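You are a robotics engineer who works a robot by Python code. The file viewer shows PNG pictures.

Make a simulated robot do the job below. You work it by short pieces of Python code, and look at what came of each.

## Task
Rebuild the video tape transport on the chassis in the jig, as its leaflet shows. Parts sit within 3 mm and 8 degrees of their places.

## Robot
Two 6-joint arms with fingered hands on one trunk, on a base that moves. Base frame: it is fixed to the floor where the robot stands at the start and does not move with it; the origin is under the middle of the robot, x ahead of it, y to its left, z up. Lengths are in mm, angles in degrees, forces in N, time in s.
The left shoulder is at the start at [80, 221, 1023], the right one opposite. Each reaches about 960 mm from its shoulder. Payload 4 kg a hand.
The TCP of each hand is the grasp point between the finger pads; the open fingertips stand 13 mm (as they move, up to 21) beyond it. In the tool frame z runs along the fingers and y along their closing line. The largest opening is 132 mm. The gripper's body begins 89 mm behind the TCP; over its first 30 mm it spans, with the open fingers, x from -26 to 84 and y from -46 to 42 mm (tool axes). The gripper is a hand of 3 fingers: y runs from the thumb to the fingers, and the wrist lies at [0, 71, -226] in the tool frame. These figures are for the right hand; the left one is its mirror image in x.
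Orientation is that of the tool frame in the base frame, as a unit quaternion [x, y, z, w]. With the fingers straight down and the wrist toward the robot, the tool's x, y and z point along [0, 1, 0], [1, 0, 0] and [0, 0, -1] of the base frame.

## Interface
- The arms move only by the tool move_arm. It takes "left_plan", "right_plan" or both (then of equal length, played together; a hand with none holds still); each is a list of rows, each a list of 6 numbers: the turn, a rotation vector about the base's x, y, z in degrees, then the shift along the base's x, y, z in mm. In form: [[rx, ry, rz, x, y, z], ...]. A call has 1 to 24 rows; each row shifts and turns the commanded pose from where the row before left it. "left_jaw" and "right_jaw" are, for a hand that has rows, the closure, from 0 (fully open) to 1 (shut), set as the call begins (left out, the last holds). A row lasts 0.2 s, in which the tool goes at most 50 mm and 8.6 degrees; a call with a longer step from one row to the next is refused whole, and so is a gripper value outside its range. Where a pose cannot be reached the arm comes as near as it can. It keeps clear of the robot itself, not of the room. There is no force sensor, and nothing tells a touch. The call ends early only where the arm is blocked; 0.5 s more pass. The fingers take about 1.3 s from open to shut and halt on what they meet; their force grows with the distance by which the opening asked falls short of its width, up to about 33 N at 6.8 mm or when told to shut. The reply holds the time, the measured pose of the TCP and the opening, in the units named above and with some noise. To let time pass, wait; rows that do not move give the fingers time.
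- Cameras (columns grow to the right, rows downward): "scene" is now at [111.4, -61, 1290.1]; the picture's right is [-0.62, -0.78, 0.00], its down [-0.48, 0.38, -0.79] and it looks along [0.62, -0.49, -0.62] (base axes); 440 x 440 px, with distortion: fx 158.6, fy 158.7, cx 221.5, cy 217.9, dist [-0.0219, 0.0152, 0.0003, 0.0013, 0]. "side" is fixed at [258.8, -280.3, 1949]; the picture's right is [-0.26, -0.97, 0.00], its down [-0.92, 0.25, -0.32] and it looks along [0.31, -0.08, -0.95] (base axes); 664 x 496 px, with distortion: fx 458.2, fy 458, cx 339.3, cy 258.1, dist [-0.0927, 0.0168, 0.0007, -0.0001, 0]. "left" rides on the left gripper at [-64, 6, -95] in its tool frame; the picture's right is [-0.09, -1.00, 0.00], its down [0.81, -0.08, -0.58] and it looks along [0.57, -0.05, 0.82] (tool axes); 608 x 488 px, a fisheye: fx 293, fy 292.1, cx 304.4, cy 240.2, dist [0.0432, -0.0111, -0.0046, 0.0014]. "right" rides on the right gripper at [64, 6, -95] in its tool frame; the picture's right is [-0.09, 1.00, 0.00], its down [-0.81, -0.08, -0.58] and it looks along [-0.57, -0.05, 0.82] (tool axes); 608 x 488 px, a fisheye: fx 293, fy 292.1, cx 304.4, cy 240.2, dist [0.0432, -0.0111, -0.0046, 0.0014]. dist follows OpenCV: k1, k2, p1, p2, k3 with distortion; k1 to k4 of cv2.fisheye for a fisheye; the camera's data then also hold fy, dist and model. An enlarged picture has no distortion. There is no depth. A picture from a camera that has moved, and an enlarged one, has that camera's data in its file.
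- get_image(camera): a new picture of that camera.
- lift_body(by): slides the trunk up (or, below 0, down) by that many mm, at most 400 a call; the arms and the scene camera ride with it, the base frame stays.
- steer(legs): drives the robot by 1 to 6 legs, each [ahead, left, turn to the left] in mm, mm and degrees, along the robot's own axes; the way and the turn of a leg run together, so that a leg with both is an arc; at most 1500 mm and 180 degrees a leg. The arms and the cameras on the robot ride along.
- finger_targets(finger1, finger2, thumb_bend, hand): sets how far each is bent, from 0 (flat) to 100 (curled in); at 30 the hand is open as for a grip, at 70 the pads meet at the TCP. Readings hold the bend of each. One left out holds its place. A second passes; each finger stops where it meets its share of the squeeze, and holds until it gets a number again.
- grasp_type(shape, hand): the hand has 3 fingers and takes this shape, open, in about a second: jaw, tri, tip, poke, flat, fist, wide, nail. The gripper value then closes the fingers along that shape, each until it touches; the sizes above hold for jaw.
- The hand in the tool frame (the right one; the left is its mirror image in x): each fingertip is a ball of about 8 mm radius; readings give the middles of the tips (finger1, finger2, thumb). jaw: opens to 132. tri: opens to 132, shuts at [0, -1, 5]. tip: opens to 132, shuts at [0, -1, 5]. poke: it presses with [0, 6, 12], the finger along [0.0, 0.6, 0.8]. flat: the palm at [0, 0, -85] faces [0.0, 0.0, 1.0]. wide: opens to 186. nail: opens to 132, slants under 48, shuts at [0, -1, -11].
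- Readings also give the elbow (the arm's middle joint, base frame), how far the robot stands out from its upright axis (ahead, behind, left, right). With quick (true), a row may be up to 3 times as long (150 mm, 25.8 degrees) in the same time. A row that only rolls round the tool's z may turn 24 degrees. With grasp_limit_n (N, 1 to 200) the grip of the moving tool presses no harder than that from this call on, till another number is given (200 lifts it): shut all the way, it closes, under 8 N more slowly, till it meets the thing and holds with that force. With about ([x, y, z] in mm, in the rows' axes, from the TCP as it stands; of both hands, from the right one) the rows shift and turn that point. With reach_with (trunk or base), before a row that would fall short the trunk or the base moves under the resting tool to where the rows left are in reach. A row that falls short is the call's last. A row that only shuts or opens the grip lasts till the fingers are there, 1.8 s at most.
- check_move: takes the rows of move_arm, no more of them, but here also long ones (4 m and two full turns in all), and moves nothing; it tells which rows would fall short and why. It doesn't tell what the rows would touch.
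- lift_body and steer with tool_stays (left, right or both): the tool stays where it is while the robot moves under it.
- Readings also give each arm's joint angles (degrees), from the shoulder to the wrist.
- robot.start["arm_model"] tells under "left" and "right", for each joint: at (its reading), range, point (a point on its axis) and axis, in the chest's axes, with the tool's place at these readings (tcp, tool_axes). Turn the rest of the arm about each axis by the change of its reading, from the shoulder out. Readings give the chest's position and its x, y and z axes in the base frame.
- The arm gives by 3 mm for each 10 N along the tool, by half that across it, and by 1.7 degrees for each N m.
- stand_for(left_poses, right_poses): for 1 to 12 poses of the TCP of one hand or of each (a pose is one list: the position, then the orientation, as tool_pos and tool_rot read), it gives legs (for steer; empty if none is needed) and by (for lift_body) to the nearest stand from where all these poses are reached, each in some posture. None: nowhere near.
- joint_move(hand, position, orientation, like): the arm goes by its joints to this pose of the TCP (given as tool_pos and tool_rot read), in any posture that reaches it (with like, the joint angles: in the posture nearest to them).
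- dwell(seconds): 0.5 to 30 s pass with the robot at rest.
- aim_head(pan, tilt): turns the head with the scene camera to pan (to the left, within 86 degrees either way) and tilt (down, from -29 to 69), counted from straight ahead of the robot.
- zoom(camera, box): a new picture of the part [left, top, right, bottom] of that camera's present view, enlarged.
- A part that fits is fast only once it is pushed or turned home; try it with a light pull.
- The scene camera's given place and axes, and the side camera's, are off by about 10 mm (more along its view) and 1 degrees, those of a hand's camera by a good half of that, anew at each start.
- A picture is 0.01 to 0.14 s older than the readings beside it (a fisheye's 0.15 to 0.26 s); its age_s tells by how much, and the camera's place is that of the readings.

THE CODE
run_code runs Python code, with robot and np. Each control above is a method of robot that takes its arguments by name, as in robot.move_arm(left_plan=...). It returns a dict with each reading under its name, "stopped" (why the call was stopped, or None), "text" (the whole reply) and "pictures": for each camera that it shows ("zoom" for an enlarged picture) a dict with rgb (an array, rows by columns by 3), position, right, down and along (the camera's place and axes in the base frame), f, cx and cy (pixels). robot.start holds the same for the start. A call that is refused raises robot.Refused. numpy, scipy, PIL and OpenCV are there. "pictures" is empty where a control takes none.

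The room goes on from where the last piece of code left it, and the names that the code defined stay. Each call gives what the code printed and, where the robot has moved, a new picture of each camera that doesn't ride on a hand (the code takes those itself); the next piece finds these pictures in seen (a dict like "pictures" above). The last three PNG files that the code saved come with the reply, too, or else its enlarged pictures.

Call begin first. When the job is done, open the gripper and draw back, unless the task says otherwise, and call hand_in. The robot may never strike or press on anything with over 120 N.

Request:
begin()

```text
The code runs in /workdir/runs/start0.
time_s: 0.0
left_tool_pos: [727.4, 220.7, 491.6]
left_tool_rot: [0.685, 0.685, 0.175, 0.174]
left_gripper_width: 131.7
left_shape: jaw
left_bend: [30.0, 30.0, 30.0]
left_fingertips: [[-12.1, 73.9, 5.0], [11.5, 74.4, 5.3], [0.1, -75.2, 3.2]]
left_joint angles: [0.0, 37.0, 0.0, 56.0, 0.0, -104.3, 0.0]
left_elbow: [335.1, 225.3, 747.6]
right_tool_pos: [254.0, -226.8, 1086.2]
right_tool_rot: [0.707, 0.707, -0.001, -0.001]
right_gripper_width: 131.9
right_shape: jaw
right_bend: [30.0, 30.0, 30.0]
right_fingertips: [[12.2, 74.5, 5.2], [-11.7, 73.5, 4.9], [0.3, -74.3, 3.6]]
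right_joint angles: [1.4, 80.2, 0.0, 129.3, 1.0, 110.6, -0.8]
right_elbow: [458.2, -229.0, 997.8]
trunk travel left (down, up): [-276.0, 564.0]
robot x, y, heading: [-1.9, -0.4, 0.1]
stands out: [807.0, 290.0, 292.0, 294.0]
chest position: [4.1, 0.9, 1022.7]
chest axes: [[1.0, 0.0, -0.0033], [0.0, 1.0, 0.0001], [0.0033, -0.0001, 1.0]]
head pan, tilt: [-38.3, 37.8]
at 0 s; pictures: scene, side
```

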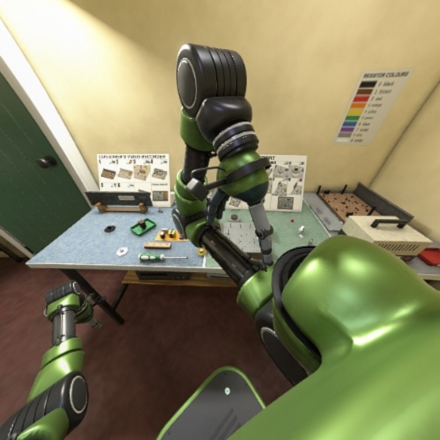

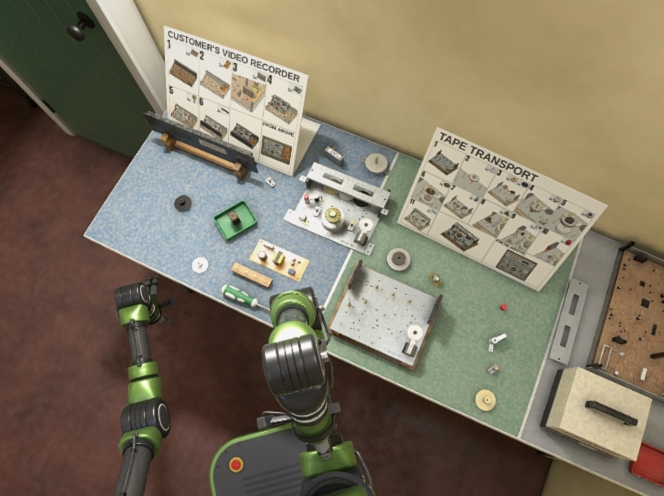

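```python
from PIL import Image
import cv2
def save(p,name):
    Image.fromarray(p['rgb'] if isinstance(p,dict) else p).save(name)
r=robot.zoom(camera='side',box=[395,120,615,300]); print(r['text']); save(r['pictures']['zoom'],'a.png')
r=robot.zoom(camera='side',box=[320,230,540,430]); save(r['pictures']['zoom'],'b.png')
r=robot.zoom(camera='side',box=[150,110,410,320]); save(r['pictures']['zoom'],'c.png')
print(robot.start.keys()); print(robot.start['arm_model'])
```

```text
2.65 times; it has an f, cx and cy of its own
dict_keys(['stopped', 'text', 'time_s', 'left_tool_pos', 'left_tool_rot', 'left_gripper_width', 'left_shape', 'left_bend', 'left_fingertips', 'left_joint angles', 'left_elbow', 'right_tool_pos', 'right_tool_rot', 'right_gripper_width', 'right_shape', 'right_bend', 'right_fingertips', 'right_joint angles', 'right_elbow', 'trunk travel left (down, up)', 'robot x, y, heading', 'stands out', 'chest position', 'chest axes', 'head pan, tilt', 'pictures', 'arm_model'])
{'left': {'at': [0.0, 37.01, 0.0, 56.01, 0.0, -104.25, 0.01], 'range': [[-107.0, 107.0], [-66.0, 124.0], [0.0, 0.0], [2.0, 147.0], [-164.0, 164.0], [-115.0, 115.0], [-172.0, 172.0]], 'point': [[76.3, 220.9, 104.0], [76.6, 220.9, 0.4], [144.6, 220.9, -89.2], [333.6, 220.9, -275.4], [445.0, 220.9, -307.1], [677.2, 220.9, -294.0], [663.8, 220.9, -362.8]], 'axis': [[-0.0033, 0.0001, 1.0], [0.0, -1.0, 0.0001], [0.0, 0.0, 0.0], [0.0, -1.0, 0.0001], [-0.9984, -0.0001, -0.0561], [0.0, -1.0, 0.0001], [0.1914, 0.0001, 0.9815]], 'slides': [False, False, False, False, False, False, False], 'tcp': [724.6, 220.9, -525.7], 'tool_axes': [[-0.0001, 1.0, 0.0], [0.8749, 0.0001, 0.4843], [0.4843, 0.0, -0.8749]]}, 'right': {'at': [1.43, 80.23, 0.0, 129.34, 0.98, 110.57, -0.76], 'range': [[-107.0, 107.0], [-66.0, 124.0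], [0.0, 0.0], [2.0, 147.0], [-164.0, 164.0], [-115.0, 115.0], [-172.0, 172.0]], 'point': [[76.3, -220.8, 104.0], [76.6, -220.8, 0.4], [187.5, -223.5, -18.3], [452.6, -230.2, -24.6], [431.2, -229.6, 89.3], [315.8, -226.7, 291.2], [271.1, -226.8, 237.3]], 'axis': [[0.0033, -0.0001, -1.0], [-0.0249, -0.9997, 0.0], [0.0, 0.0, 0.0], [-0.0249, -0.9997, 0.0], [-0.4962, 0.0124, 0.8681], [-0.01, -0.9999, 0.0085], [-0.6385, -0.0001, -0.7697]], 'slides': [False, False, False, False, False, False, False], 'tcp': [246.4, -226.8, 65.2], 'tool_axes': [[-0.0001, 1.0, -0.0001], [1.0, 0.0001, 0.0056], [0.0056, -0.0001, -1.0]]}}
at 0 s; pictures: a.png, b.png, c.png
```

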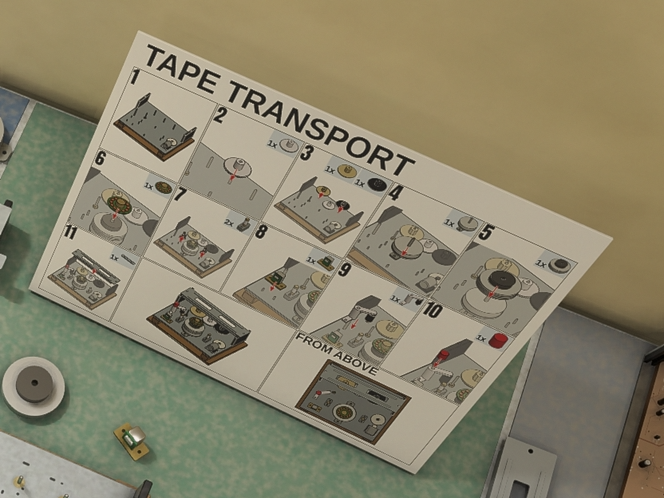

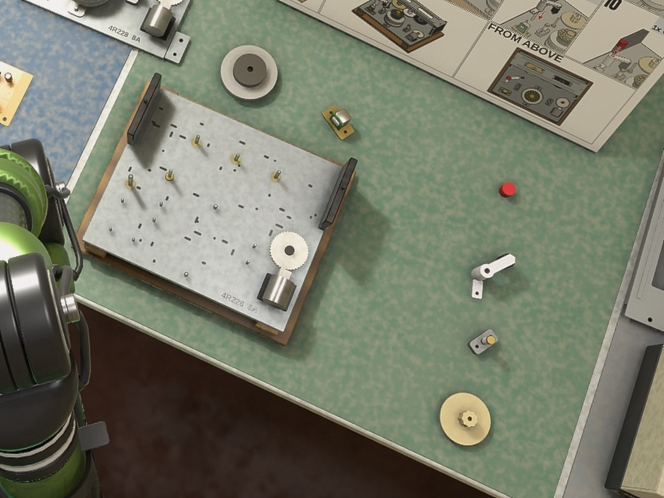

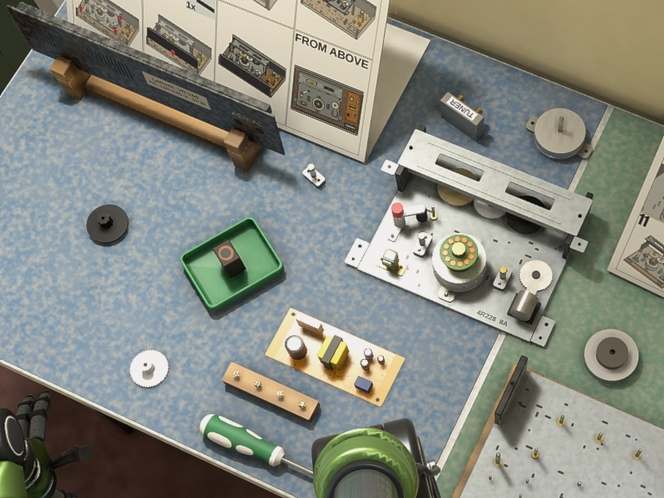

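```python
for n,b in zip('abc',[[400,135,510,218],[475,160,585,243],[400,195,510,278]]):
    r=robot.zoom(camera='side',box=b); print(r['text']); save(r['pictures']['zoom'],n+'.png')
print({k:v for k,v in r['pictures']['zoom'].items() if k!='rgb'})
```

```text
5.83 times; it has an f, cx and cy of its own
5.68 times; it has an f, cx and cy of its own
5.90 times; it has an f, cx and cy of its own
{'position': array([ 258.8, -280.3, 1949. ]), 'right': array([-0.2602, -0.9656,  0.    ]), 'down': array([-0.9154,  0.2467, -0.318 ]), 'along': array([ 0.307 , -0.0827, -0.9481]), 'f': 2704.4, 'cx': -358.9, 'cy': 378.9, 'age_s': 0.032}
at 0 s; pictures: a.png, b.png, c.png
```

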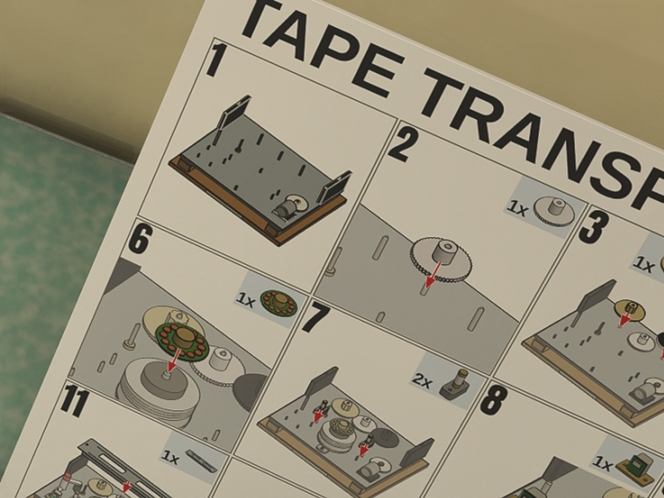

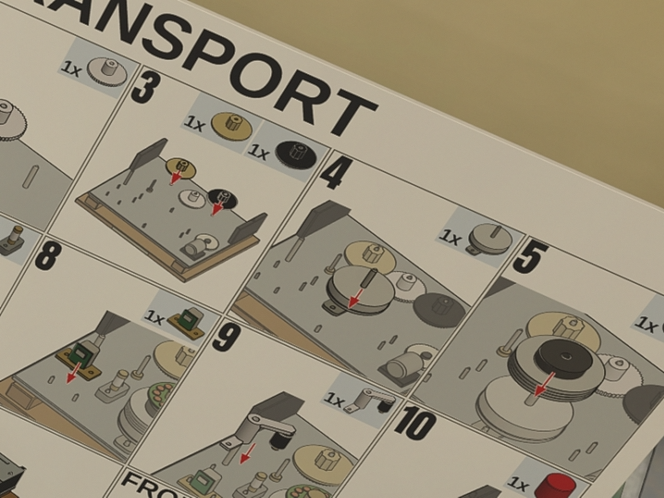

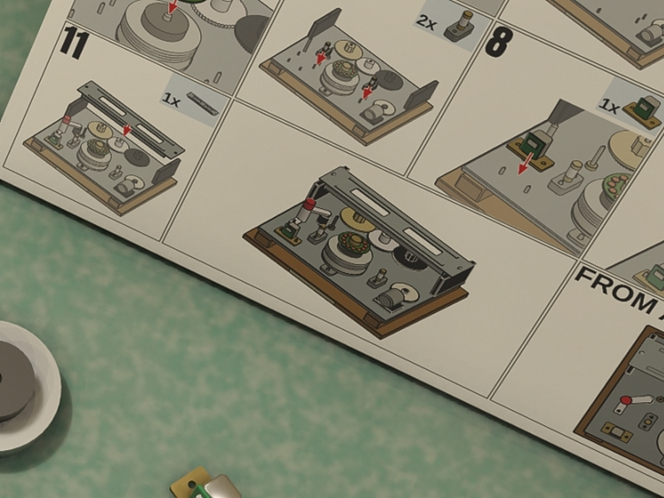

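```python
from scipy.spatial.transform import Rotation as Rot
for c in ['right','left','scene']:
    r=robot.get_image(camera=c); p=r['pictures'][c]; save(p,c+'.png'); print(c,{k:v for k,v in p.items() if k!='rgb'})
print(r['text'])
print({k:v for k,v in robot.start['pictures']['side'].items() if k!='rgb'})
```

```text
right {'position': array([ 259.3, -164.8, 1182.8]), 'right': array([ 0.9956, -0.0932, -0.002 ]), 'down': array([-0.075 , -0.8138,  0.5763]), 'along': array([-0.0553, -0.5736, -0.8172]), 'f': 293.0, 'cx': 304.4, 'cy': 240.2, 'fy': 292.1, 'dist': array([ 0.0432, -0.0111, -0.0046,  0.0014]), 'model': 'fisheye', 'age_s': 0.175}
left {'position': array([688.7, 157.6, 578.3]), 'right': array([-0.8747, -0.0933, -0.4755]), 'down': array([-0.3422,  0.8138,  0.4698]), 'along': array([ 0.3432,  0.5737, -0.7437]), 'f': 293.0, 'cx': 304.4, 'cy': 240.2, 'fy': 292.1, 'dist': array([ 0.0432, -0.0111, -0.0046,  0.0014]), 'model': 'fisheye', 'age_s': 0.192}
scene {'position': array([ 111.4,  -61. , 1290.1]), 'right': array([-0.6204, -0.7843,  0.002 ]), 'down': array([-0.4837,  0.3806, -0.7881]), 'along': array([ 0.6173, -0.4899, -0.6155]), 'f': 158.6, 'cx': 221.5, 'cy': 217.9, 'fy': 158.7, 'dist': array([-0.0219,  0.0152,  0.0003,  0.0013,  0.    ]), 'model': 'radial', 'age_s': 0.051}
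taken
{'position': array([ 258.8, -280.3, 1949. ]), 'right': array([-0.2602, -0.9656,  0.    ]), 'down': array([-0.9154,  0.2467, -0.318 ]), 'along': array([ 0.307 , -0.0827, -0.9481]), 'f': 458.2, 'cx': 339.3, 'cy': 258.1, 'fy': 458.0, 'dist': array([-0.0927,  0.0168,  0.0007, -0.0001,  0.    ]), 'model': 'radial', 'age_s': 0.032}
at 0 s; pictures: right.png, left.png, scene.png
```

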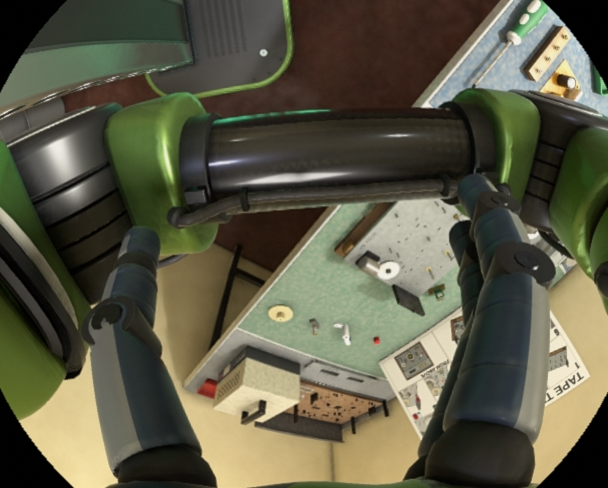

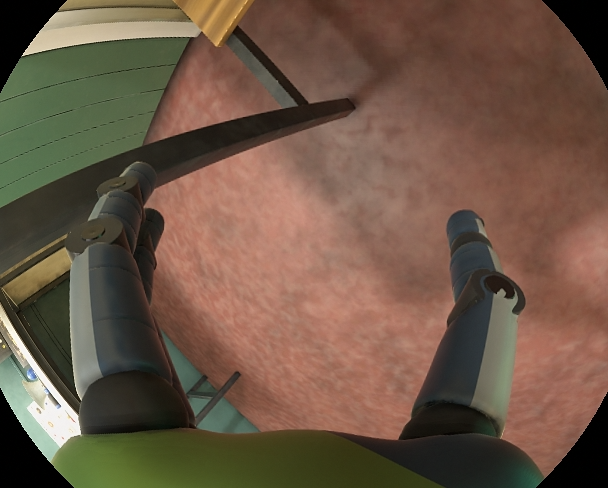

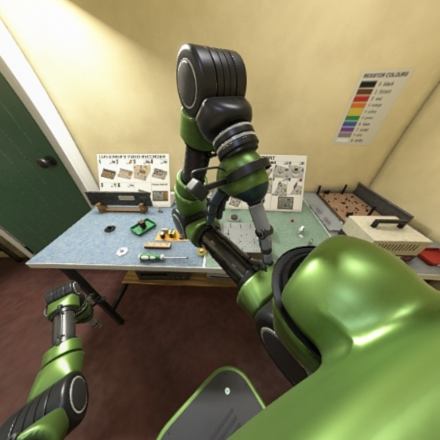

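```python
def ray(p,uv):
    uv=np.array(uv,float).reshape(-1,1,2)
    K=np.array([[p['f'],0,p['cx']],[0,p.get('fy',p['f']),p['cy']],[0,0,1]])
    m=p.get('model')
    if m=='fisheye': n=cv2.fisheye.undistortPoints(uv,K,np.array(p['dist'],float))
    elif m=='radial': n=cv2.undistortPointsIter(uv,K,np.array(p['dist'],float),None,None,(3,100,1e-9))
    else: n=cv2.undistortPoints(uv,K,None)
    n=n.reshape(-1,2)
    d=n[:,:1]*p['right']+n[:,1:]*p['down']+p['along']
    d/=np.linalg.norm(d,axis=1,keepdims=True)
    return d[0] if len(d)==1 else d
def onz(p,uv,z):
    d=np.atleast_2d(ray(p,uv)); o=np.array(p['position'])
    t=(z-o[2])/d[:,2]; P=o+t[:,None]*d
    return P[0] if len(P)==1 else P
def proj(p,P):
    P=np.atleast_2d(np.array(P,float))-p['position']
    C=np.stack([P@p['right'],P@p['down'],P@p['along']],1)
    K=np.array([[p['f'],0,p['cx']],[0,p.get('fy',p['f']),p['cy']],[0,0,1]])
    m=p.get('model')
    if m=='fisheye':
        r=np.hypot(C[:,0],C[:,1]); th=np.arctan2(r,C[:,2]); k=p['dist']
        td=th*(1+k[0]*th**2+k[1]*th**4+k[2]*th**6+k[3]*th**8); s=td/np.maximum(r,1e-9)
        uv=np.stack([K[0,0]*C[:,0]*s+K[0,2],K[1,1]*C[:,1]*s+K[1,2]],1)
    else:
        uv=cv2.projectPoints(C,np.zeros(3),np.zeros(3),K,np.array(p['dist'],float) if m=='radial' else None)[0].reshape(-1,2)
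    return uv[0] if len(uv)==1 else uv
def tri(obs):
    A=np.zeros((3,3));b=np.zeros(3)
    for p,uv in obs:
        d=ray(p,uv);M=np.eye(3)-np.outer(d,d);A+=M;b+=M@p['position']
    X=np.linalg.solve(A,b)
    return X,[round(float(np.linalg.norm(np.cross(X-p['position'],ray(p,uv)))),2) for p,uv in obs]
np.set_printoptions(precision=2,suppress=True,linewidth=150)
side=robot.start['pictures']['side']; sc=robot.start['pictures']['scene']
rp=robot.get_image(camera='right')['pictures']['right']
print('corner',tri([(side,(84,236)),(sc,(27,264))]))
print('wgear',tri([(side,(200,265)),(sc,(122,251))]))
print('black',tri([(side,(182,203)),(sc,(110,229))]))
print('yreel',tri([(side,(486,400)),(rp,(280,314))]))
print('red',tri([(side,(503,307)),(rp,(377,340))]))
r=robot.zoom(camera='scene',box=[80,150,240,280]); save(r['pictures']['zoom'],'a.png')
r=robot.zoom(camera='side',box=[510,220,664,490]); save(r['pictures']['zoom'],'b.png')
```

```text
corner (array([906.04, 312.34, 746.99]), [0.81, 0.81])
wgear (array([724.93,  -5.83, 760.27]), [3.6, 3.6])
black (array([928.26,  13.31, 753.37]), [0.58, 0.58])
yreel (array([ 173.92, -634.72,  779.74]), [10.91, 10.91])
red (array([ 387.82, -768.37,  769.29]), [7.85, 7.85])
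at 0 s; pictures: a.png, b.png
```

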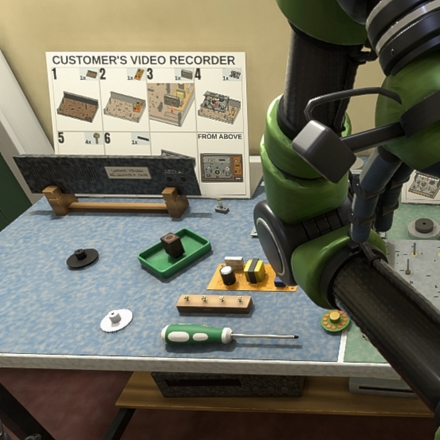

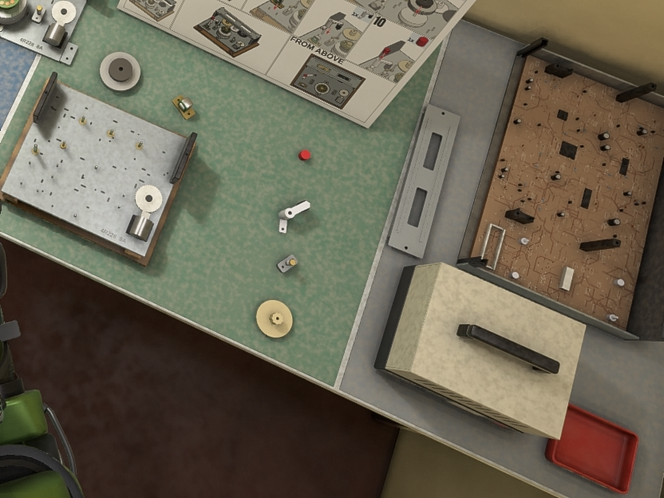

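```python
pts={'cornerL':(84,236),'frontmid':(330,353),'frontR':(520,438),'frontR2':(606,481),'backL':(153,131),'backmid':(398,151),'wgear':(200,265),'black':(182,203),'guideA':(271,182),'ldrum':(376,163),'udrum':(399,259),'head':(436,279),'red':(503,307),'pinch':(497,342),'guideB':(493,370),'yreel':(486,400),'bar0':(580,280),'bar1':(558,363),'jigFL':(329,329),'jigFR':(415,370),'jigBL':(358,262),'jigBR':(441,296),'leafL':(399,221),'leafR':(538,291),'sampleFL':(286,217),'sampleFR':(372,253),'tuner':(333,155)}
W={k:onz(side,v,750) for k,v in pts.items()}
e=W['frontR']-W['cornerL']; ang=np.degrees(np.arctan2(e[1],e[0])); print(ang, ang+90)
th=np.radians(ang+90); ah=np.array([np.cos(th),np.sin(th),0]); lf=np.array([-np.sin(th),np.cos(th),0])
for k,v in W.items(): print(k,v.round(0),'ahead %.0f left %.0f'%(v@ah,v@lf))
```

```text
-129.5785772590907 -39.57857725909071
cornerL [904. 310. 750.] ahead 500 left 815
frontmid [ 403. -294.  750.] ahead 498 left 30
frontR [  71. -698.  750.] ahead 500 left -492
frontR2 [ -89. -873.  750.] ahead 488 left -729
backL [1203.   68.  750.] ahead 884 left 819
backmid [ 930. -645.  750.] ahead 1128 left 96
wgear [728.  -7. 750.] ahead 566 left 458
black [930.  14. 750.] ahead 708 left 603
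guideA [ 927. -253.  750.] ahead 875 left 396
ldrum [ 908. -568.  750.] ahead 1062 left 140
udrum [ 602. -543.  750.] ahead 810 left -36
head [ 520. -624.  750.] ahead 799 left -150
red [ 398. -775.  750.] ahead 801 left -344
pinch [ 314. -725.  750.] ahead 704 left -359
guideB [ 249. -690.  750.] ahead 631 left -373
yreel [ 183. -646.  750.] ahead 552 left -381
bar0 [  411. -1016.   750.] ahead 964 left -522
bar1 [ 217. -864.  750.] ahead 718 left -527
jigFL [ 464. -308.  750.] ahead 554 left 59
jigFR [ 304. -494.  750.] ahead 549 left -187
jigBL [ 623. -432.  750.] ahead 755 left 64
jigBR [ 471. -622.  750.] ahead 760 left -179
leafL [ 710. -578.  750.] ahead 916 left 7
leafR [ 413. -886.  750.] ahead 883 left -420
sampleFL [ 806. -270.  750.] ahead 793 left 305
sampleFR [ 638. -476.  750.] ahead 795 left 39
tuner [ 967. -452.  750.] ahead 1033 left 268
at 0 s; pictures: none, as the robot has not moved
```

```python
TH=np.radians(-39.6)
RB=Rot.from_euler('z',TH).as_matrix()   # bench -> base
def B2W(p): return np.array(p,float)@RB.T
def W2B(p): return np.array(p,float)@RB
S={'r':robot.start}
def upd(r):
    if 'left_tool_pos' in r: S['r']=r
    if r.get('stopped'): print('STOPPED:',r['stopped'])
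    return r
def pose(h,r=None):
    r=r or S['r']; return np.array(r[h+'_tool_pos'],float),Rot.from_quat(r[h+'_tool_rot'])
def rows_to(p0,R0,p1,R1,step=40,rstep=7):
    d=np.array(p1)-p0; rv=np.degrees((R1*R0.inv()).as_rotvec())
    n=int(max(1,np.ceil(np.linalg.norm(d)/step),np.ceil(np.linalg.norm(rv)/rstep)))
    return [list(map(float,np.r_[rv/n,d/n]))]*n
Rdown=Rot.from_matrix(np.array([[0,1,0],[1,0,0],[0,0,-1]]).T)
p0,R0=pose('left')
rows=rows_to(p0,R0,[600,330,520],R0)+rows_to(np.array([600,330,520]),R0,[480,330,1000],Rdown)
print(len(rows)); r=robot.check_move(left_plan=rows); print(r['text'])
```

```text
18
left hand would fall short: row 4, 5, 6, 7, 8, 9, 10, 11, 12, 13, 14, 15, 16, 17, 18 (row 4: joint 5 at its end (1 is at the shoulder); short by 30.0 mm and 0.0 degrees; no clear posture reaches the last pose from here; it does with the base 300.0 mm ahead and 0.0 to the left and the trunk moved by -150.0; with reach_with the robot looks for a place from which the rows are in reach)
left fingertips at the last pose, as now bent (base frame): [[554.0, 318.0, 997.0], [554.0, 342.0, 997.0], [405.0, 330.0, 998.0]]
at 0 s; pictures: scene, side
```

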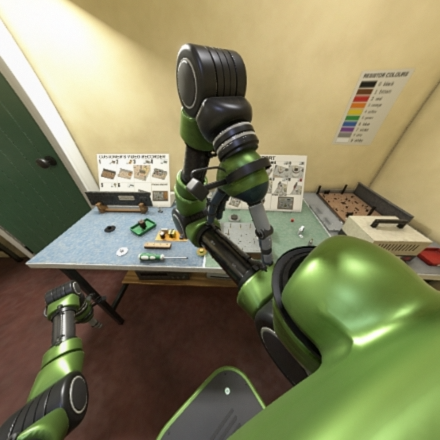

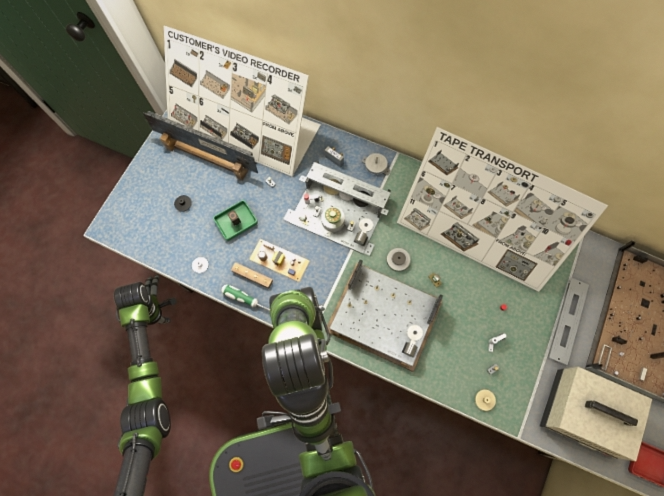

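```python
from scipy.optimize import least_squares
AM=robot.start['arm_model']
def fk_chest(h,q,allpts=False):
    m=AM[h]; R=np.eye(3); t=np.zeros(3); P=[]
    for i in range(7):
        ax=np.array(m['axis'][i]); pt=np.array(m['point'][i])
        P.append(R@pt+t)
        if np.linalg.norm(ax)<.5: continue
        Ri=Rot.from_rotvec(ax/np.linalg.norm(ax)*np.radians(q[i]-m['at'][i])).as_matrix()
        t=t+R@(pt-Ri@pt); R=R@Ri
    T=np.array(m['tool_axes']).T
    out=(R@np.array(m['tcp'])+t, R@T)
    return out+(np.array(P),) if allpts else out
def chest(r=None):
    r=r or S['r']; return np.array(r['chest position']),np.array(r['chest axes']).T
for h in ['left','right']:
    p,R=fk_chest(h,S['r'][h+'_joint angles']); c,C=chest(); print(C@p+c,pose(h)[0]); print((C@R).round(3)); print(pose(h)[1].as_matrix().round(3))
IDX=[0,1,3,4,5,6]
def ik_chest(h,p,R,q0,lim=True):
    rg=np.array(AM[h]['range'])[IDX]
    def f(x):
        q=np.zeros(7);q[IDX]=x;pp,RR=fk_chest(h,q)
        return np.r_[pp-p,200*Rot.from_matrix(RR@R.T).as_rotvec()]
    x0=np.clip(np.array(q0)[IDX],rg[:,0]+.01,rg[:,1]-.01)
    s=least_squares(f,x0,bounds=(rg[:,0],rg[:,1]) if lim else (-np.inf,np.inf),xtol=1e-6,ftol=1e-6,max_nfev=60)
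    q=np.zeros(7);q[IDX]=s.x;return q,np.linalg.norm(s.fun)
print(fk_chest('right',[0,0,0,0,0,0,0],True))
print(fk_chest('right',[0,90,0,0,0,0,0],True))
print(fk_chest('left',[0,90,0,0,0,0,0],True))
```

```text
[726.63 221.84 494.41] [727.4 220.7 491.6]
[[ 0.    0.88  0.48]
 [ 1.   -0.   -0.  ]
 [ 0.    0.48 -0.88]]
[[-0.    0.88  0.48]
 [ 1.   -0.    0.  ]
 [ 0.    0.48 -0.88]]
[ 250.93 -225.82 1087.08] [ 254.  -226.8 1086.2]
[[-0.  1.  0.]
 [ 1.  0.  0.]
 [ 0.  0. -1.]]
[[ 0.  1. -0.]
 [ 1.  0.  0.]
 [ 0. -0. -1.]]
(array([ 170.56, -220.9 , -934.65]), array([[ 0.  ,  0.76,  0.65],
       [ 1.  , -0.  , -0.  ],
       [-0.  ,  0.65, -0.76]]), array([[  76.3 , -220.8 ,  104.  ],
       [  76.6 , -220.8 ,    0.4 ],
       [  77.  , -220.75, -112.1 ],
       [ 115.79, -220.86, -374.5 ],
       [  78.2 , -220.81, -484.13],
       [  78.96, -220.8 , -716.7 ],
       [  79.21, -220.9 , -786.73]]))
(array([1011.65, -220.77,   94.36]), array([[-0.  , -0.65,  0.76],
       [ 1.  , -0.  , -0.  ],
       [ 0.  ,  0.76,  0.65]]), array([[  76.3 , -220.8 ,  104.  ],
       [  76.6 , -220.8 ,    0.4 ],
       [ 189.1 , -220.73,    0.8 ],
       [ 451.5 , -220.81,   39.59],
       [ 561.13, -220.74,    2.  ],
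       [ 793.7 , -220.7 ,    2.76],
       [ 863.73, -220.79,    3.01]]))
(array([1011.71,  220.95,   94.54]), array([[-0.  , -0.65,  0.76],
       [ 1.  , -0.  ,  0.  ],
       [-0.  ,  0.76,  0.65]]), array([[ 76.3 , 220.9 , 104.  ],
       [ 76.6 , 220.9 ,   0.4 ],
       [189.08, 220.91,   0.76],
       [451.54, 220.93,  39.6 ],
       [561.11, 220.93,   2.08],
       [793.68, 220.93,   2.93],
       [863.77, 220.94,   3.18]]))
at 0 s; pictures: none, as the robot has not moved
```

```python
def Rd(yaw,):  # tool straight down, tool y along heading yaw (deg) in given frame
    return Rot.from_euler('z',yaw,degrees=True)*Rdown
def ik_an(h,p,R):
    # analytic IK in chest frame, returns list of (q, margin, elbow)
    sg=1 if h=='left' else -1
    m=AM[h]
    p0,R0,P0=FK0[h]
    wt=R0.T@(P0[5]-p0); w=p+R@wt
    sh=P0[1]; d=w-sh
    u=P0[3]-P0[1]; v=P0[5]-P0[3]
    L1=np.hypot(u[0],u[2]);L2=np.hypot(v[0],v[2]);D=np.linalg.norm(d)
    if D>L1+L2 or D<abs(L1-L2): return []
    yaw=np.arctan2(d[1],d[0]); el=np.arctan2(d[2],np.hypot(d[0],d[1]))
    a=np.arccos((L1**2+D**2-L2**2)/(2*L1*D)); b=np.pi-np.arccos((L1**2+L2**2-D**2)/(2*L1*L2))
    au=np.arctan2(u[2],u[0]);av=np.arctan2(v[2],v[0])
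    q1=el-a-au; q3=(el-a+b)-av-q1
    R3=(Rot.from_euler('z',yaw)*Rot.from_euler('y',-(q1+q3))).as_matrix()
    M=R3.T@R@R0.T
    e=Rot.from_matrix(M).as_euler('ZYZ',degrees=True)
    out=[]
    wrap=lambda x:(x+180)%360-180
    for A,Bq,C in [e,(e[0]+180,-e[1],e[2]+180)]:
        q=np.array([np.degrees(yaw)*sg,np.degrees(q1),0,np.degrees(q3),wrap(A*S4[h]),-Bq,wrap(C*S6[h])])
        rg=np.array(m['range']); mg=np.minimum(q-rg[:,0],rg[:,1]-q)[IDX].min()
        E=sh+(Rot.from_euler('z',yaw)*Rot.from_euler('y',-q1)).apply(u)
        out.append((q,mg,E))
    return out
FK0={h:fk_chest(h,[0]*7,True) for h in AM}
S4={};S6={}
for h in AM:
    for Sx,i in((S4,4),(S6,6)):
        q=np.zeros(7);q[i]=10
        Sx[h]=np.sign(Rot.from_matrix(fk_chest(h,q)[1]@FK0[h][1].T).as_rotvec()[2])
for h in AM:
    q=np.array([10,50,0,60,30,-70,40.]);p,R=fk_chest(h,q);print([o[0] for o in ik_an(h,p,R)])
import warnings; warnings.filterwarnings('ignore')
def yawr(h,pB,stand,cz):
    s=''
    for yaw in range(-180,180,15):
        sol=ik_an(h,np.array(pB)-[stand[0],stand[1],cz],Rd(yaw).as_matrix())
        mg=max([o[1] for o in sol],default=-99)
        s+='#' if mg>8 else '+' if mg>0 else '.'
        if yaw in(-105,-15,75): s+='|'
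    return s+(' elbow z %.0f'%(sol[0][2][2]+cz) if sol else '')
for cz in [1150,1250,1350,1450]:
  for st in [(50,0),(150,0)]:
    print('cz',cz,'stand',st)
    for h,n,pB in [('right','jig',(655,-60,780)),('right','jig hi',(655,-60,920)),('left','jig',(655,-60,780)),('right','yreel',(552,-381,765)),('right','bar',(840,-525,760)),('left','ldrum',(1062,140,770)),('left','black',(708,603,765))]:
        print('  %5s %7s'%(h,n),yawr(h,pB,st,cz))
```

```text
[array([ 10.  ,  50.  ,   0.  ,  60.  ,  30.19, -69.97,  39.87]), array([  10.  ,   50.  ,    0.  ,   60.  , -149.81,   69.97, -140.13])]
[array([  9.99,  50.01,   0.  ,  59.99,  30.19, -69.97,  39.87]), array([   9.99,   50.01,    0.  ,   59.99, -149.81,   69.97, -140.13])]
cz 1150 stand (50, 0)
  right     jig +.+###|+.....|......|..+### elbow z 830
  right  jig hi +.+++.|......|......|....++ elbow z 886
   left     jig ####+.|......|....+#|####.+ elbow z 847
  right   yreel ###+..|......|......|+###+. elbow z 789
  right     bar ......|......|......|......
   left   ldrum ......|......|......|......
   left   black ##.+##|###...|......|...### elbow z 937
cz 1150 stand (150, 0)
  right     jig #..##+|+.....|......|...+## elbow z 796
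  right  jig hi ......|......|......|...... elbow z 849
   left     jig ##++..|......|.....+|###+.+ elbow z 810
  right   yreel ##+...|......|......|++##.+ elbow z 774
  right     bar #####.|......|....##|####.+ elbow z 900
   left   ldrum ......|......|......|......
   left   black ##+.##|###+..|......|..+### elbow z 871
cz 1250 stand (50, 0)
  right     jig #.+###|##+...|......|.+#### elbow z 910
  right  jig hi +.+###|+.....|......|..++## elbow z 942
   left     jig #####+|......|...+##|####.+ elbow z 928
  right   yreel #####.|......|.....+|####+. elbow z 878
  right     bar ......|......|......|......
   left   ldrum ......|......|......|......
   left   black ##.+##|#.....|......|....## elbow z 1035
cz 1250 stand (150, 0)
  right     jig #.+###|#+....|......|..+### elbow z 882
  right  jig hi +..#++|......|......|....+# elbow z 907
   left     jig ####+.|......|....+#|###+.# elbow z 893
  right   yreel ####+.|......|.....+|####.+ elbow z 875
  right     bar ####..|......|......|####.+ elbow z 989
   left   ldrum ......|......|......|......
   left   black ##+.##|####++|+.....|++#### elbow z 954
cz 1350 stand (50, 0)
  right     jig #.####|###++.|....++|###### elbow z 1004
  right  jig hi #.+###|#+....|......|.+#### elbow z 1016
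   left     jig ######|......|...###|####.# elbow z 1023
  right   yreel ######|+.....|...+##|####+. elbow z 976
  right     bar ......|......|......|......
   left   ldrum ......|......|......|......
   left   black ......|......|......|......
cz 1350 stand (150, 0)
  right     jig #.+###|##+...|......|+##### elbow z 978
  right  jig hi #.+###|#.....|......|..+### elbow z 986
   left     jig #####+|+.....|..+###|###+.# elbow z 987
  right   yreel #####+|......|...+##|####.# elbow z 977
  right     bar ......|......|......|...#.# elbow z 1121
   left   ldrum ......|......|......|......
   left   black ##++##|###...|......|...### elbow z 1058
cz 1450 stand (50, 0)
  right     jig #.####|##....|......|.##### elbow z 1112
  right  jig hi #.####|###+..|......|+##### elbow z 1105
   left     jig ###...|......|......|.###.# elbow z 1139
  right   yreel ######|###+++|++####|#####+ elbow z 1077
  right     bar ......|......|......|......
   left   ldrum ......|......|......|......
   left   black ......|......|......|......
cz 1450 stand (150, 0)
  right     jig #++###|#####+|+++++#|###### elbow z 1079
  right  jig hi #.+###|##+...|......|.+#### elbow z 1079
   left     jig ######|##....|.#####|####.# elbow z 1090
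  right   yreel ######|#+....|.++###|####.# elbow z 1076
  right     bar ......|......|......|......
   left   ldrum ......|......|......|......
   left   black .##+#.|......|......|......
at 0 s; pictures: none, as the robot has not moved
```

```python
p0,R0=pose('left')
rows=rows_to(p0,R0,p0+[-40,160,0],Rot.from_euler('z',14,degrees=True)*R0)
print(robot.check_move(left_plan=rows)['text'])
r=upd(robot.move_arm(left_plan=rows)); print(r['left_tool_pos'],W2B(r['left_tool_pos']))
if W2B(r['left_tool_pos'])[0]<320:
    r=upd(robot.lift_body(by=330)); print(r['text'])
```

```text
every row is in reach
left fingertips at the last pose, as now bent (base frame): [[755.0, 386.0, 525.0], [750.0, 409.0, 525.0], [625.0, 365.0, 454.0]]
[687.1, 379.5, 496.2] [287.52 730.38 496.2 ]
time_s: 7.0
left_tool_pos: [688.2, 379.1, 823.9]
left_tool_rot: [0.596, 0.764, 0.196, 0.152]
left_gripper_width: 131.7
left_shape: jaw
left_bend: [30.0, 30.0, 30.0]
left_fingertips: [[-12.1, 73.9, 5.0], [11.5, 74.4, 5.3], [0.1, -75.2, 3.2]]
left_joint angles: [14.7, 32.6, 0.0, 63.8, -0.1, -107.3, -0.6]
left_elbow: [304.7, 277.2, 1056.4]
right_tool_pos: [253.7, -226.6, 1415.8]
right_tool_rot: [0.707, 0.707, -0.001, -0.001]
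right_gripper_width: 131.9
right_shape: jaw
right_bend: [30.0, 30.0, 30.0]
right_fingertips: [[12.2, 74.5, 5.2], [-11.7, 73.5, 4.9], [0.3, -74.3, 3.6]]
right_joint angles: [1.5, 80.0, 0.0, 129.5, 1.0, 110.5, -0.8]
right_elbow: [456.9, -232.2, 1326.0]
trunk travel left (down, up): [-606.0, 234.0]
robot x, y, heading: [-1.9, -0.4, 0.1]
stands out: [769.0, 290.0, 417.0, 294.0]
chest position: [5.5, -0.5, 1353.6]
chest axes: [[1.0, 0.0, -0.0032], [0.0, 1.0, -0.0004], [0.0032, 0.0004, 1.0]]
head pan, tilt: [-38.3, 37.8]
at 7 s; pictures: scene, side
```

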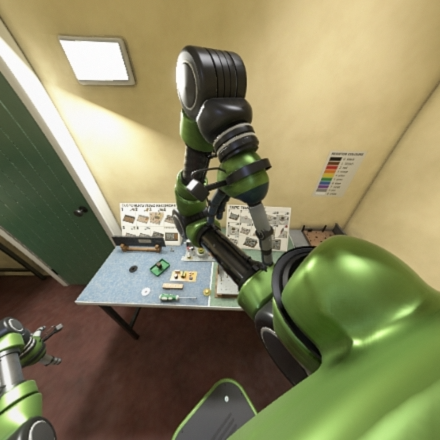

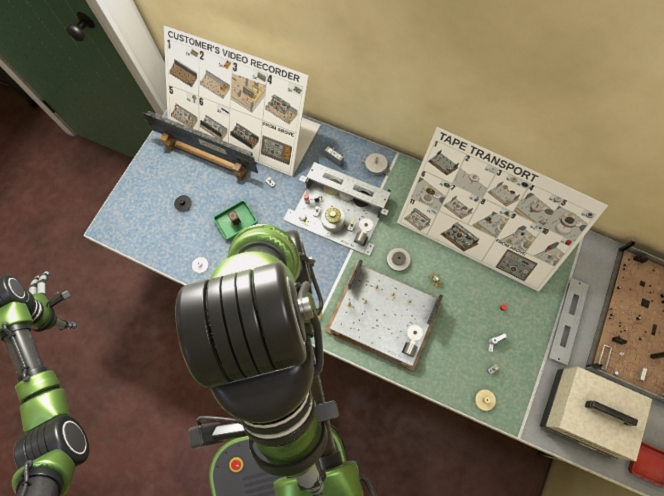

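```python
def sols(h,pW,RW):
    c,C=chest(); return ik_an(h,C.T@(np.array(pW)-c),C.T@RW.as_matrix())
for h,p,y in [('right',[520,-250,1080],130),('left',[520,300,1080],-130),('left',[560,330,1080],-130),('right',[540,-250,1050],120)]:
    print(h,[(o[0].round(0),round(o[1])) for o in sols(h,p,Rd(y))])
p0,R0=pose('left')
rows=rows_to(p0,R0,p0+[-30,0,200],Rot.from_rotvec(np.radians(-22)*np.array([-.25,.97,0]))*R0)
print(robot.check_move(left_plan=rows)['text'])
```

```text
right [(array([  -4.,   24.,    0.,  126.,  -36., -118., -153.]), -3), (array([ -4.,  24.,   0., 126., 144., 118.,  27.]), -3)]
left [(array([   4.,   24.,    0.,  126.,  -31., -116., -156.]), -1), (array([  4.,  24.,   0., 126., 149., 116.,  24.]), -1)]
left [(array([   7.,   29.,    0.,  117.,  -28., -111., -156.]), 4), (array([  7.,  29.,   0., 117., 152., 111.,  24.]), 4)]
right [(array([  -4.,   24.,    0.,  119.,  -40., -116., -142.]), -1), (array([ -4.,  24.,   0., 119., 140., 116.,  38.]), -1)]
left hand would fall short: row 4, 5, 6 (row 4: joint 5 at its end (1 is at the shoulder); short by 35.0 mm and 3.0 degrees; the last pose is in reach with the trunk moved by 50.0 mm; with reach_with the robot looks for a place from which the rows are in reach)
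left fingertips at the last pose, as now bent (base frame): [[710.0, 380.0, 1079.0], [704.0, 404.0, 1079.0], [614.0, 369.0, 964.0]]
at 7 s; pictures: scene, side
```

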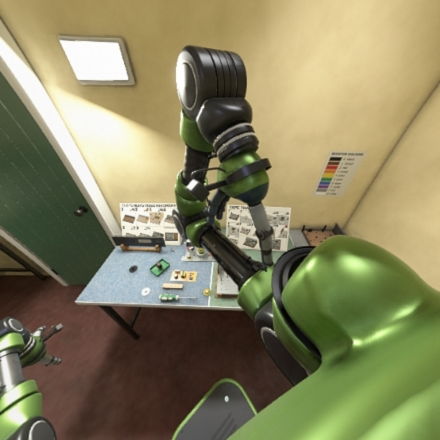

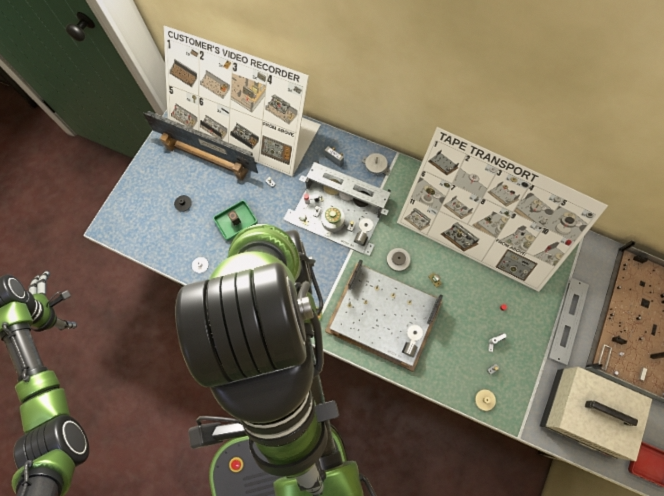

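```python
r=upd(robot.lift_body(by=130))
def jm(h,pW,RW,br='A'):
    s=[o for o in sols(h,pW,RW) if (o[0][5]<0)==(br=='A')]
    q,mg,E=s[0]; print('jm',h,q.round(0),'margin',round(mg))
    assert mg>0
    r=upd(robot.joint_move(hand=h,position=[float(x) for x in pW],orientation=[float(x) for x in RW.as_quat()],like=[float(x) for x in q]))
    print('  ->',r[h+'_tool_pos'],r[h+'_joint angles']); return r
jm('left',[560,340,1080],Rd(-125))
jm('right',[540,-230,1100],Rd(130))
print(S['r']['text'])
```

```text
jm left [   8.   17.    0.  109.  -28.  -95. -143.] margin 20
  -> [560.5, 339.7, 1080.3] [7.9, 16.5, 0.0, 109.9, -28.5, -95.8, -143.6]
jm right [  -6.   15.    0.  116.  -33. -103. -140.] margin 12
  -> [539.2, -230.7, 1100.5] [-6.2, 14.6, 0.0, 116.5, -33.3, -103.3, -140.0]
time_s: 19.8
left_tool_pos: [560.4, 339.7, 1080.3]
left_tool_rot: [0.954, -0.3, -0.001, -0.002]
left_gripper_width: 131.7
left_shape: jaw
left_bend: [30.0, 30.0, 30.0]
left_fingertips: [[-12.1, 73.9, 5.0], [11.5, 74.4, 5.3], [0.1, -75.2, 3.2]]
left_joint angles: [7.8, 16.6, 0.0, 109.8, -28.5, -95.8, -143.6]
left_elbow: [221.8, 240.4, 1133.2]
right_tool_pos: [539.2, -230.7, 1100.5]
right_tool_rot: [-0.344, 0.939, -0.001, 0.0]
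right_gripper_width: 131.9
right_shape: jaw
right_bend: [30.0, 30.0, 30.0]
right_fingertips: [[12.2, 74.5, 5.2], [-11.7, 73.5, 4.9], [0.3, -74.3, 3.6]]
right_joint angles: [-6.2, 14.6, 0.0, 116.5, -33.3, -103.3, -140.0]
right_elbow: [209.4, -208.1, 1129.2]
trunk travel left (down, up): [-736.0, 104.0]
robot x, y, heading: [-1.9, -0.4, 0.1]
stands out: [617.0, 290.0, 417.0, 302.0]
chest position: [3.3, 0.4, 1485.1]
chest axes: [[1.0, 0.0, -0.0025], [0.0, 1.0, -0.0002], [0.0025, 0.0002, 1.0]]
head pan, tilt: [-38.3, 37.8]
at 20 s; pictures: scene, side
```

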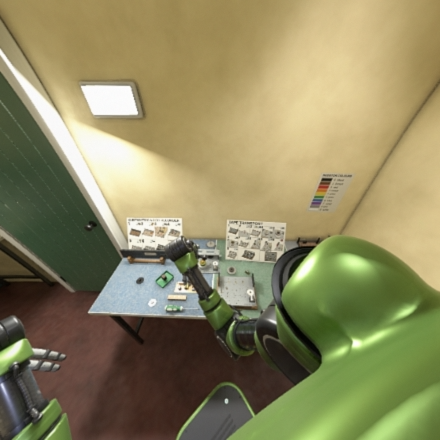

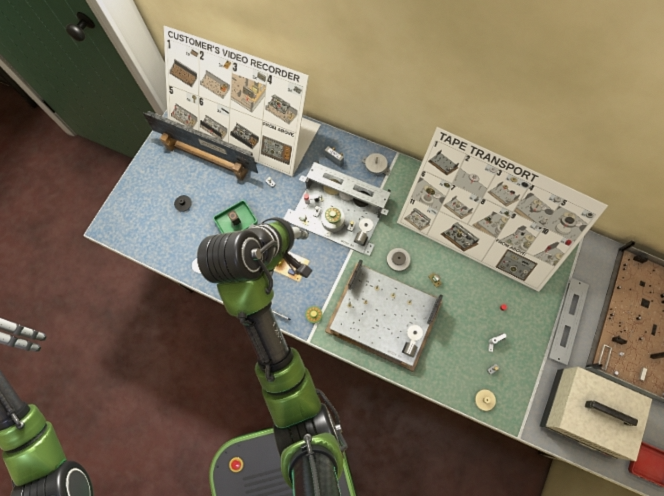

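```python
r=upd(robot.steer(legs=[[0,0,-39.7]])); print(r['robot x, y, heading'],r['stands out'])
r=upd(robot.aim_head(pan=0,tilt=55)); print(r['text'])
```

```text
[-0.9, -0.3, -39.2] [617.0, 290.0, 417.0, 302.0]
time_s: 23.7
left_tool_pos: [649.1, -90.0, 1080.8]
left_tool_rot: [0.798, -0.602, -0.001, -0.002]
left_gripper_width: 131.7
left_shape: jaw
left_bend: [30.0, 30.0, 30.0]
left_fingertips: [[-12.1, 73.9, 5.0], [11.5, 74.4, 5.3], [0.1, -75.2, 3.2]]
left_joint angles: [7.8, 16.5, 0.0, 109.8, -28.5, -95.8, -143.6]
left_elbow: [323.3, 46.2, 1135.7]
right_tool_pos: [273.5, -520.1, 1100.2]
right_tool_rot: [-0.01, 1.0, -0.001, 0.0]
right_gripper_width: 131.9
right_shape: jaw
right_bend: [30.0, 30.0, 30.0]
right_fingertips: [[12.2, 74.5, 5.2], [-11.7, 73.5, 4.9], [0.3, -74.3, 3.6]]
right_joint angles: [-6.2, 14.6, 0.0, 116.6, -33.3, -103.4, -140.0]
right_elbow: [31.8, -294.5, 1129.6]
trunk travel left (down, up): [-736.0, 104.0]
robot x, y, heading: [-0.9, -0.3, -39.2]
stands out: [617.0, 290.0, 416.0, 302.0]
chest position: [3.7, -3.9, 1484.8]
chest axes: [[0.7754, -0.6315, -0.0026], [0.6315, 0.7754, -0.0002], [0.0021, -0.0014, 1.0]]
head pan, tilt: [0.1, 55.1]
at 24 s; pictures: scene, side
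```

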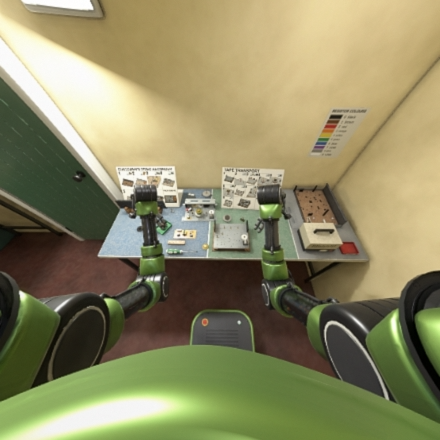

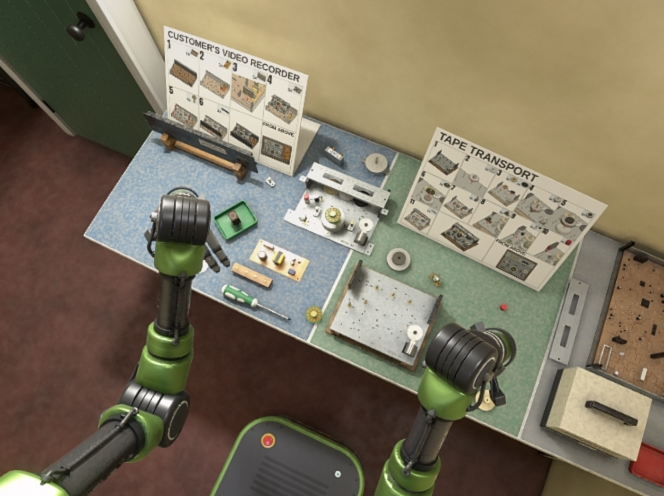

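```python
X,e=tri([(seen['side'],(268,440)),(seen['scene'],(205,322))]); print('estop',W2B(X),e)
for z in [X[2],X[2]-30]: print(W2B(onz(seen['side'],(312,426),z)))
for c in ['right','left']:
    r=robot.get_image(camera=c); p=r['pictures'][c]; save(p,c+'.png')
r=robot.zoom(camera='scene',box=[218,160,292,215]); print(r['text']); save(r['pictures']['zoom'],'a.png')
```

```text
estop [154.13 155.34  17.16] [3.82, 3.82]
[276.95  23.05  17.16]
[275.37  24.2  -12.84]
5.92 times; it has an f, cx and cy of its own
at 24 s; pictures: right.png, left.png, a.png
```

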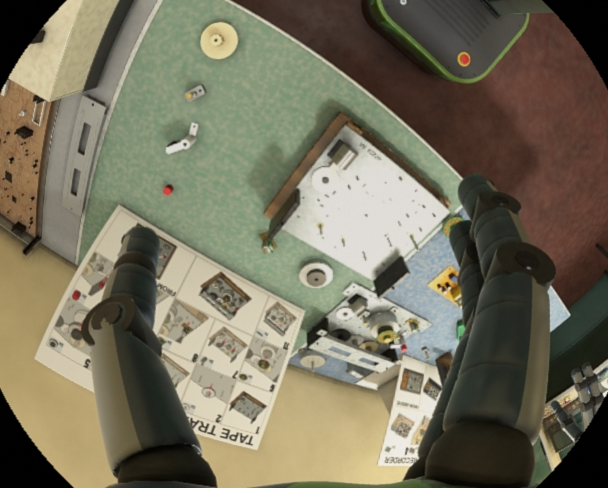

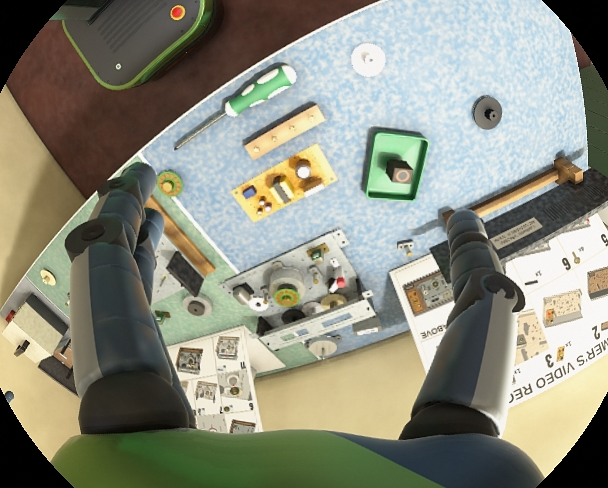

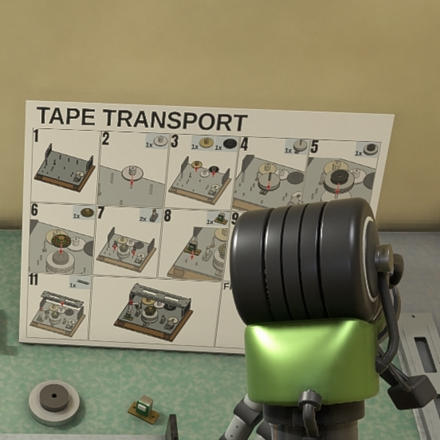

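```python
r=upd(robot.steer(legs=[[150,0,0]])); print(r['robot x, y, heading'],W2B(r['chest position']))
def img(c):
    return robot.get_image(camera=c)['pictures'][c]
def zoomat(c,PW,half,p=None):
    p=p or img(c); u,v=proj(p,PW); H,Wd=p['rgb'].shape[:2]; hv=half*H/Wd
    u=np.clip(u,half,Wd-half);v=np.clip(v,hv,H-hv)
    return robot.zoom(camera=c,box=[float(u-half),float(v-hv),float(u+half),float(v+hv)])['pictures']['zoom']
p=img('right'); save(p,'right.png')
z=robot.zoom(camera='right',box=[10,100,330,400])['pictures']['zoom']; print({k:v for k,v in z.items() if k!='rgb'},z['rgb'].shape); save(z['rgb'][::-1,::-1],'a.png')
```

```text
[113.8, -95.3, -39.1] [ 150.67    1.74 1483.5 ]
{'position': array([ 324.2, -609.7, 1196. ]), 'right': array([ 0.08,  1.  , -0.  ]), 'down': array([ 0.82, -0.06,  0.57]), 'along': array([ 0.57, -0.05, -0.82]), 'f': 326.3, 'cx': 576.5, 'cy': 278.5, 'age_s': 0.169} (608, 608, 3)
at 26 s; pictures: scene, side, right.png, a.png
```

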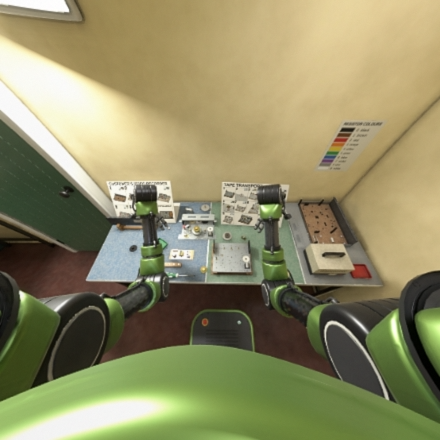

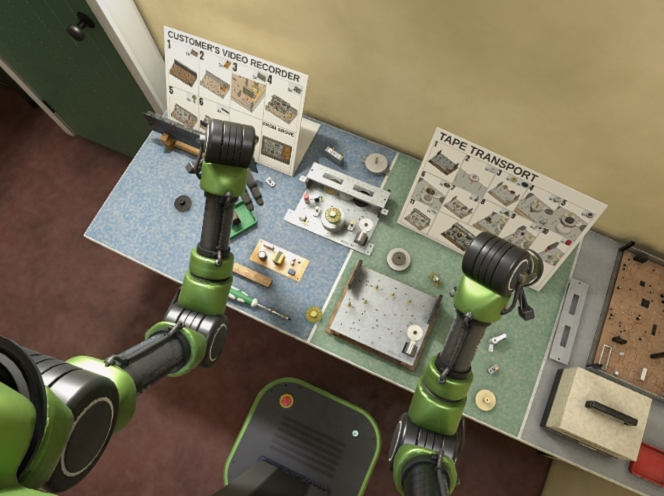

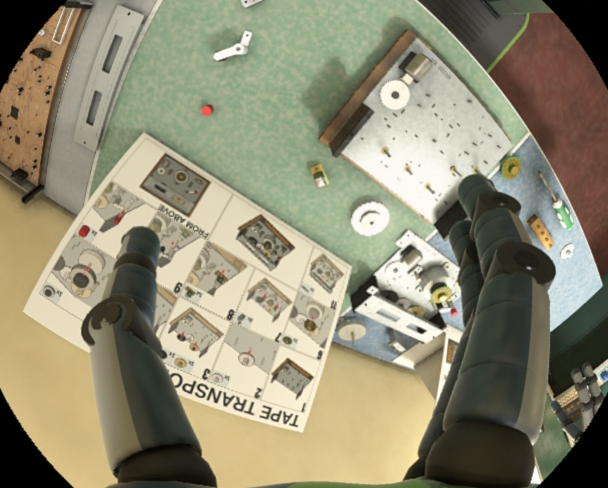

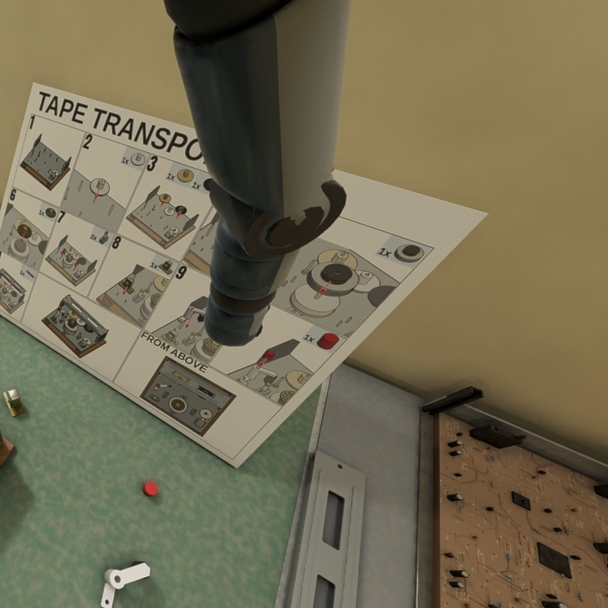

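```python
RBr=Rot.from_matrix(RB)
def RT(yaw,tilt=0):
    # tool orientation in base frame: straight down, tool y along bench heading yaw; tilt about tool y
    return RBr*Rd(yaw)*Rot.from_euler('y',tilt,degrees=True)
def poseB(h,r=None):
    p,R=pose(h,r); M=(RBr.inv()*R).as_matrix()
    return W2B(p),np.degrees(np.arctan2(M[1,1],M[0,1])),np.degrees(np.arccos(-M[2,2]))
def margin_path(h,p0,R0,rows):
    q=np.array(S['r'][h+'_joint angles']); worst=99;wq=q
    p=p0.copy();R=R0
    for row in rows:
        p=p+row[3:];R=Rot.from_rotvec(np.radians(row[:3]))*R
        s=sols(h,p,R)
        if not s: return -99,q
        o=min(s,key=lambda o:np.abs(o[0]-q).max())
        if np.abs(o[0]-q).max()>60: return -50,o[0]
        q=o[0]
        if o[1]<worst: worst=o[1];wq=q
    return worst,wq
def go(h,pB=None,R=None,step=35,rstep=6,force=False,quiet=False,**kw):
    p0,R0=pose(h); p1=p0 if pB is None else B2W(pB)
    R1=R0 if R is None else (RT(R) if np.isscalar(R) else R)
    rows=rows_to(p0,R0,p1,R1,step,rstep)
    mg,q=margin_path(h,p0,R0,rows)
    if mg<0.5 and not force: raise RuntimeError('margin %.1f at %s'%(mg,q.round(0)))
    for i in range(0,len(rows),24):
        r=upd(robot.move_arm(**{h+'_plan':rows[i:i+24]},**kw))
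        if r['stopped']: break
    if not quiet:
        pb,y,t=poseB(h); print(h,'at',pb.round(1),'yaw %.1f tilt %.1f'%(y,t),'w',r[h+'_gripper_width'],'mg %.0f'%mg)
    return r
go('right',[690,-210,960],90)
p=img('right'); save(p,'right.png')
```

```text
right at [ 692.4 -210.3  960.1] yaw 89.8 tilt 0.2 w 131.9 mg 7
at 28 s; pictures: scene, side, right.png
```

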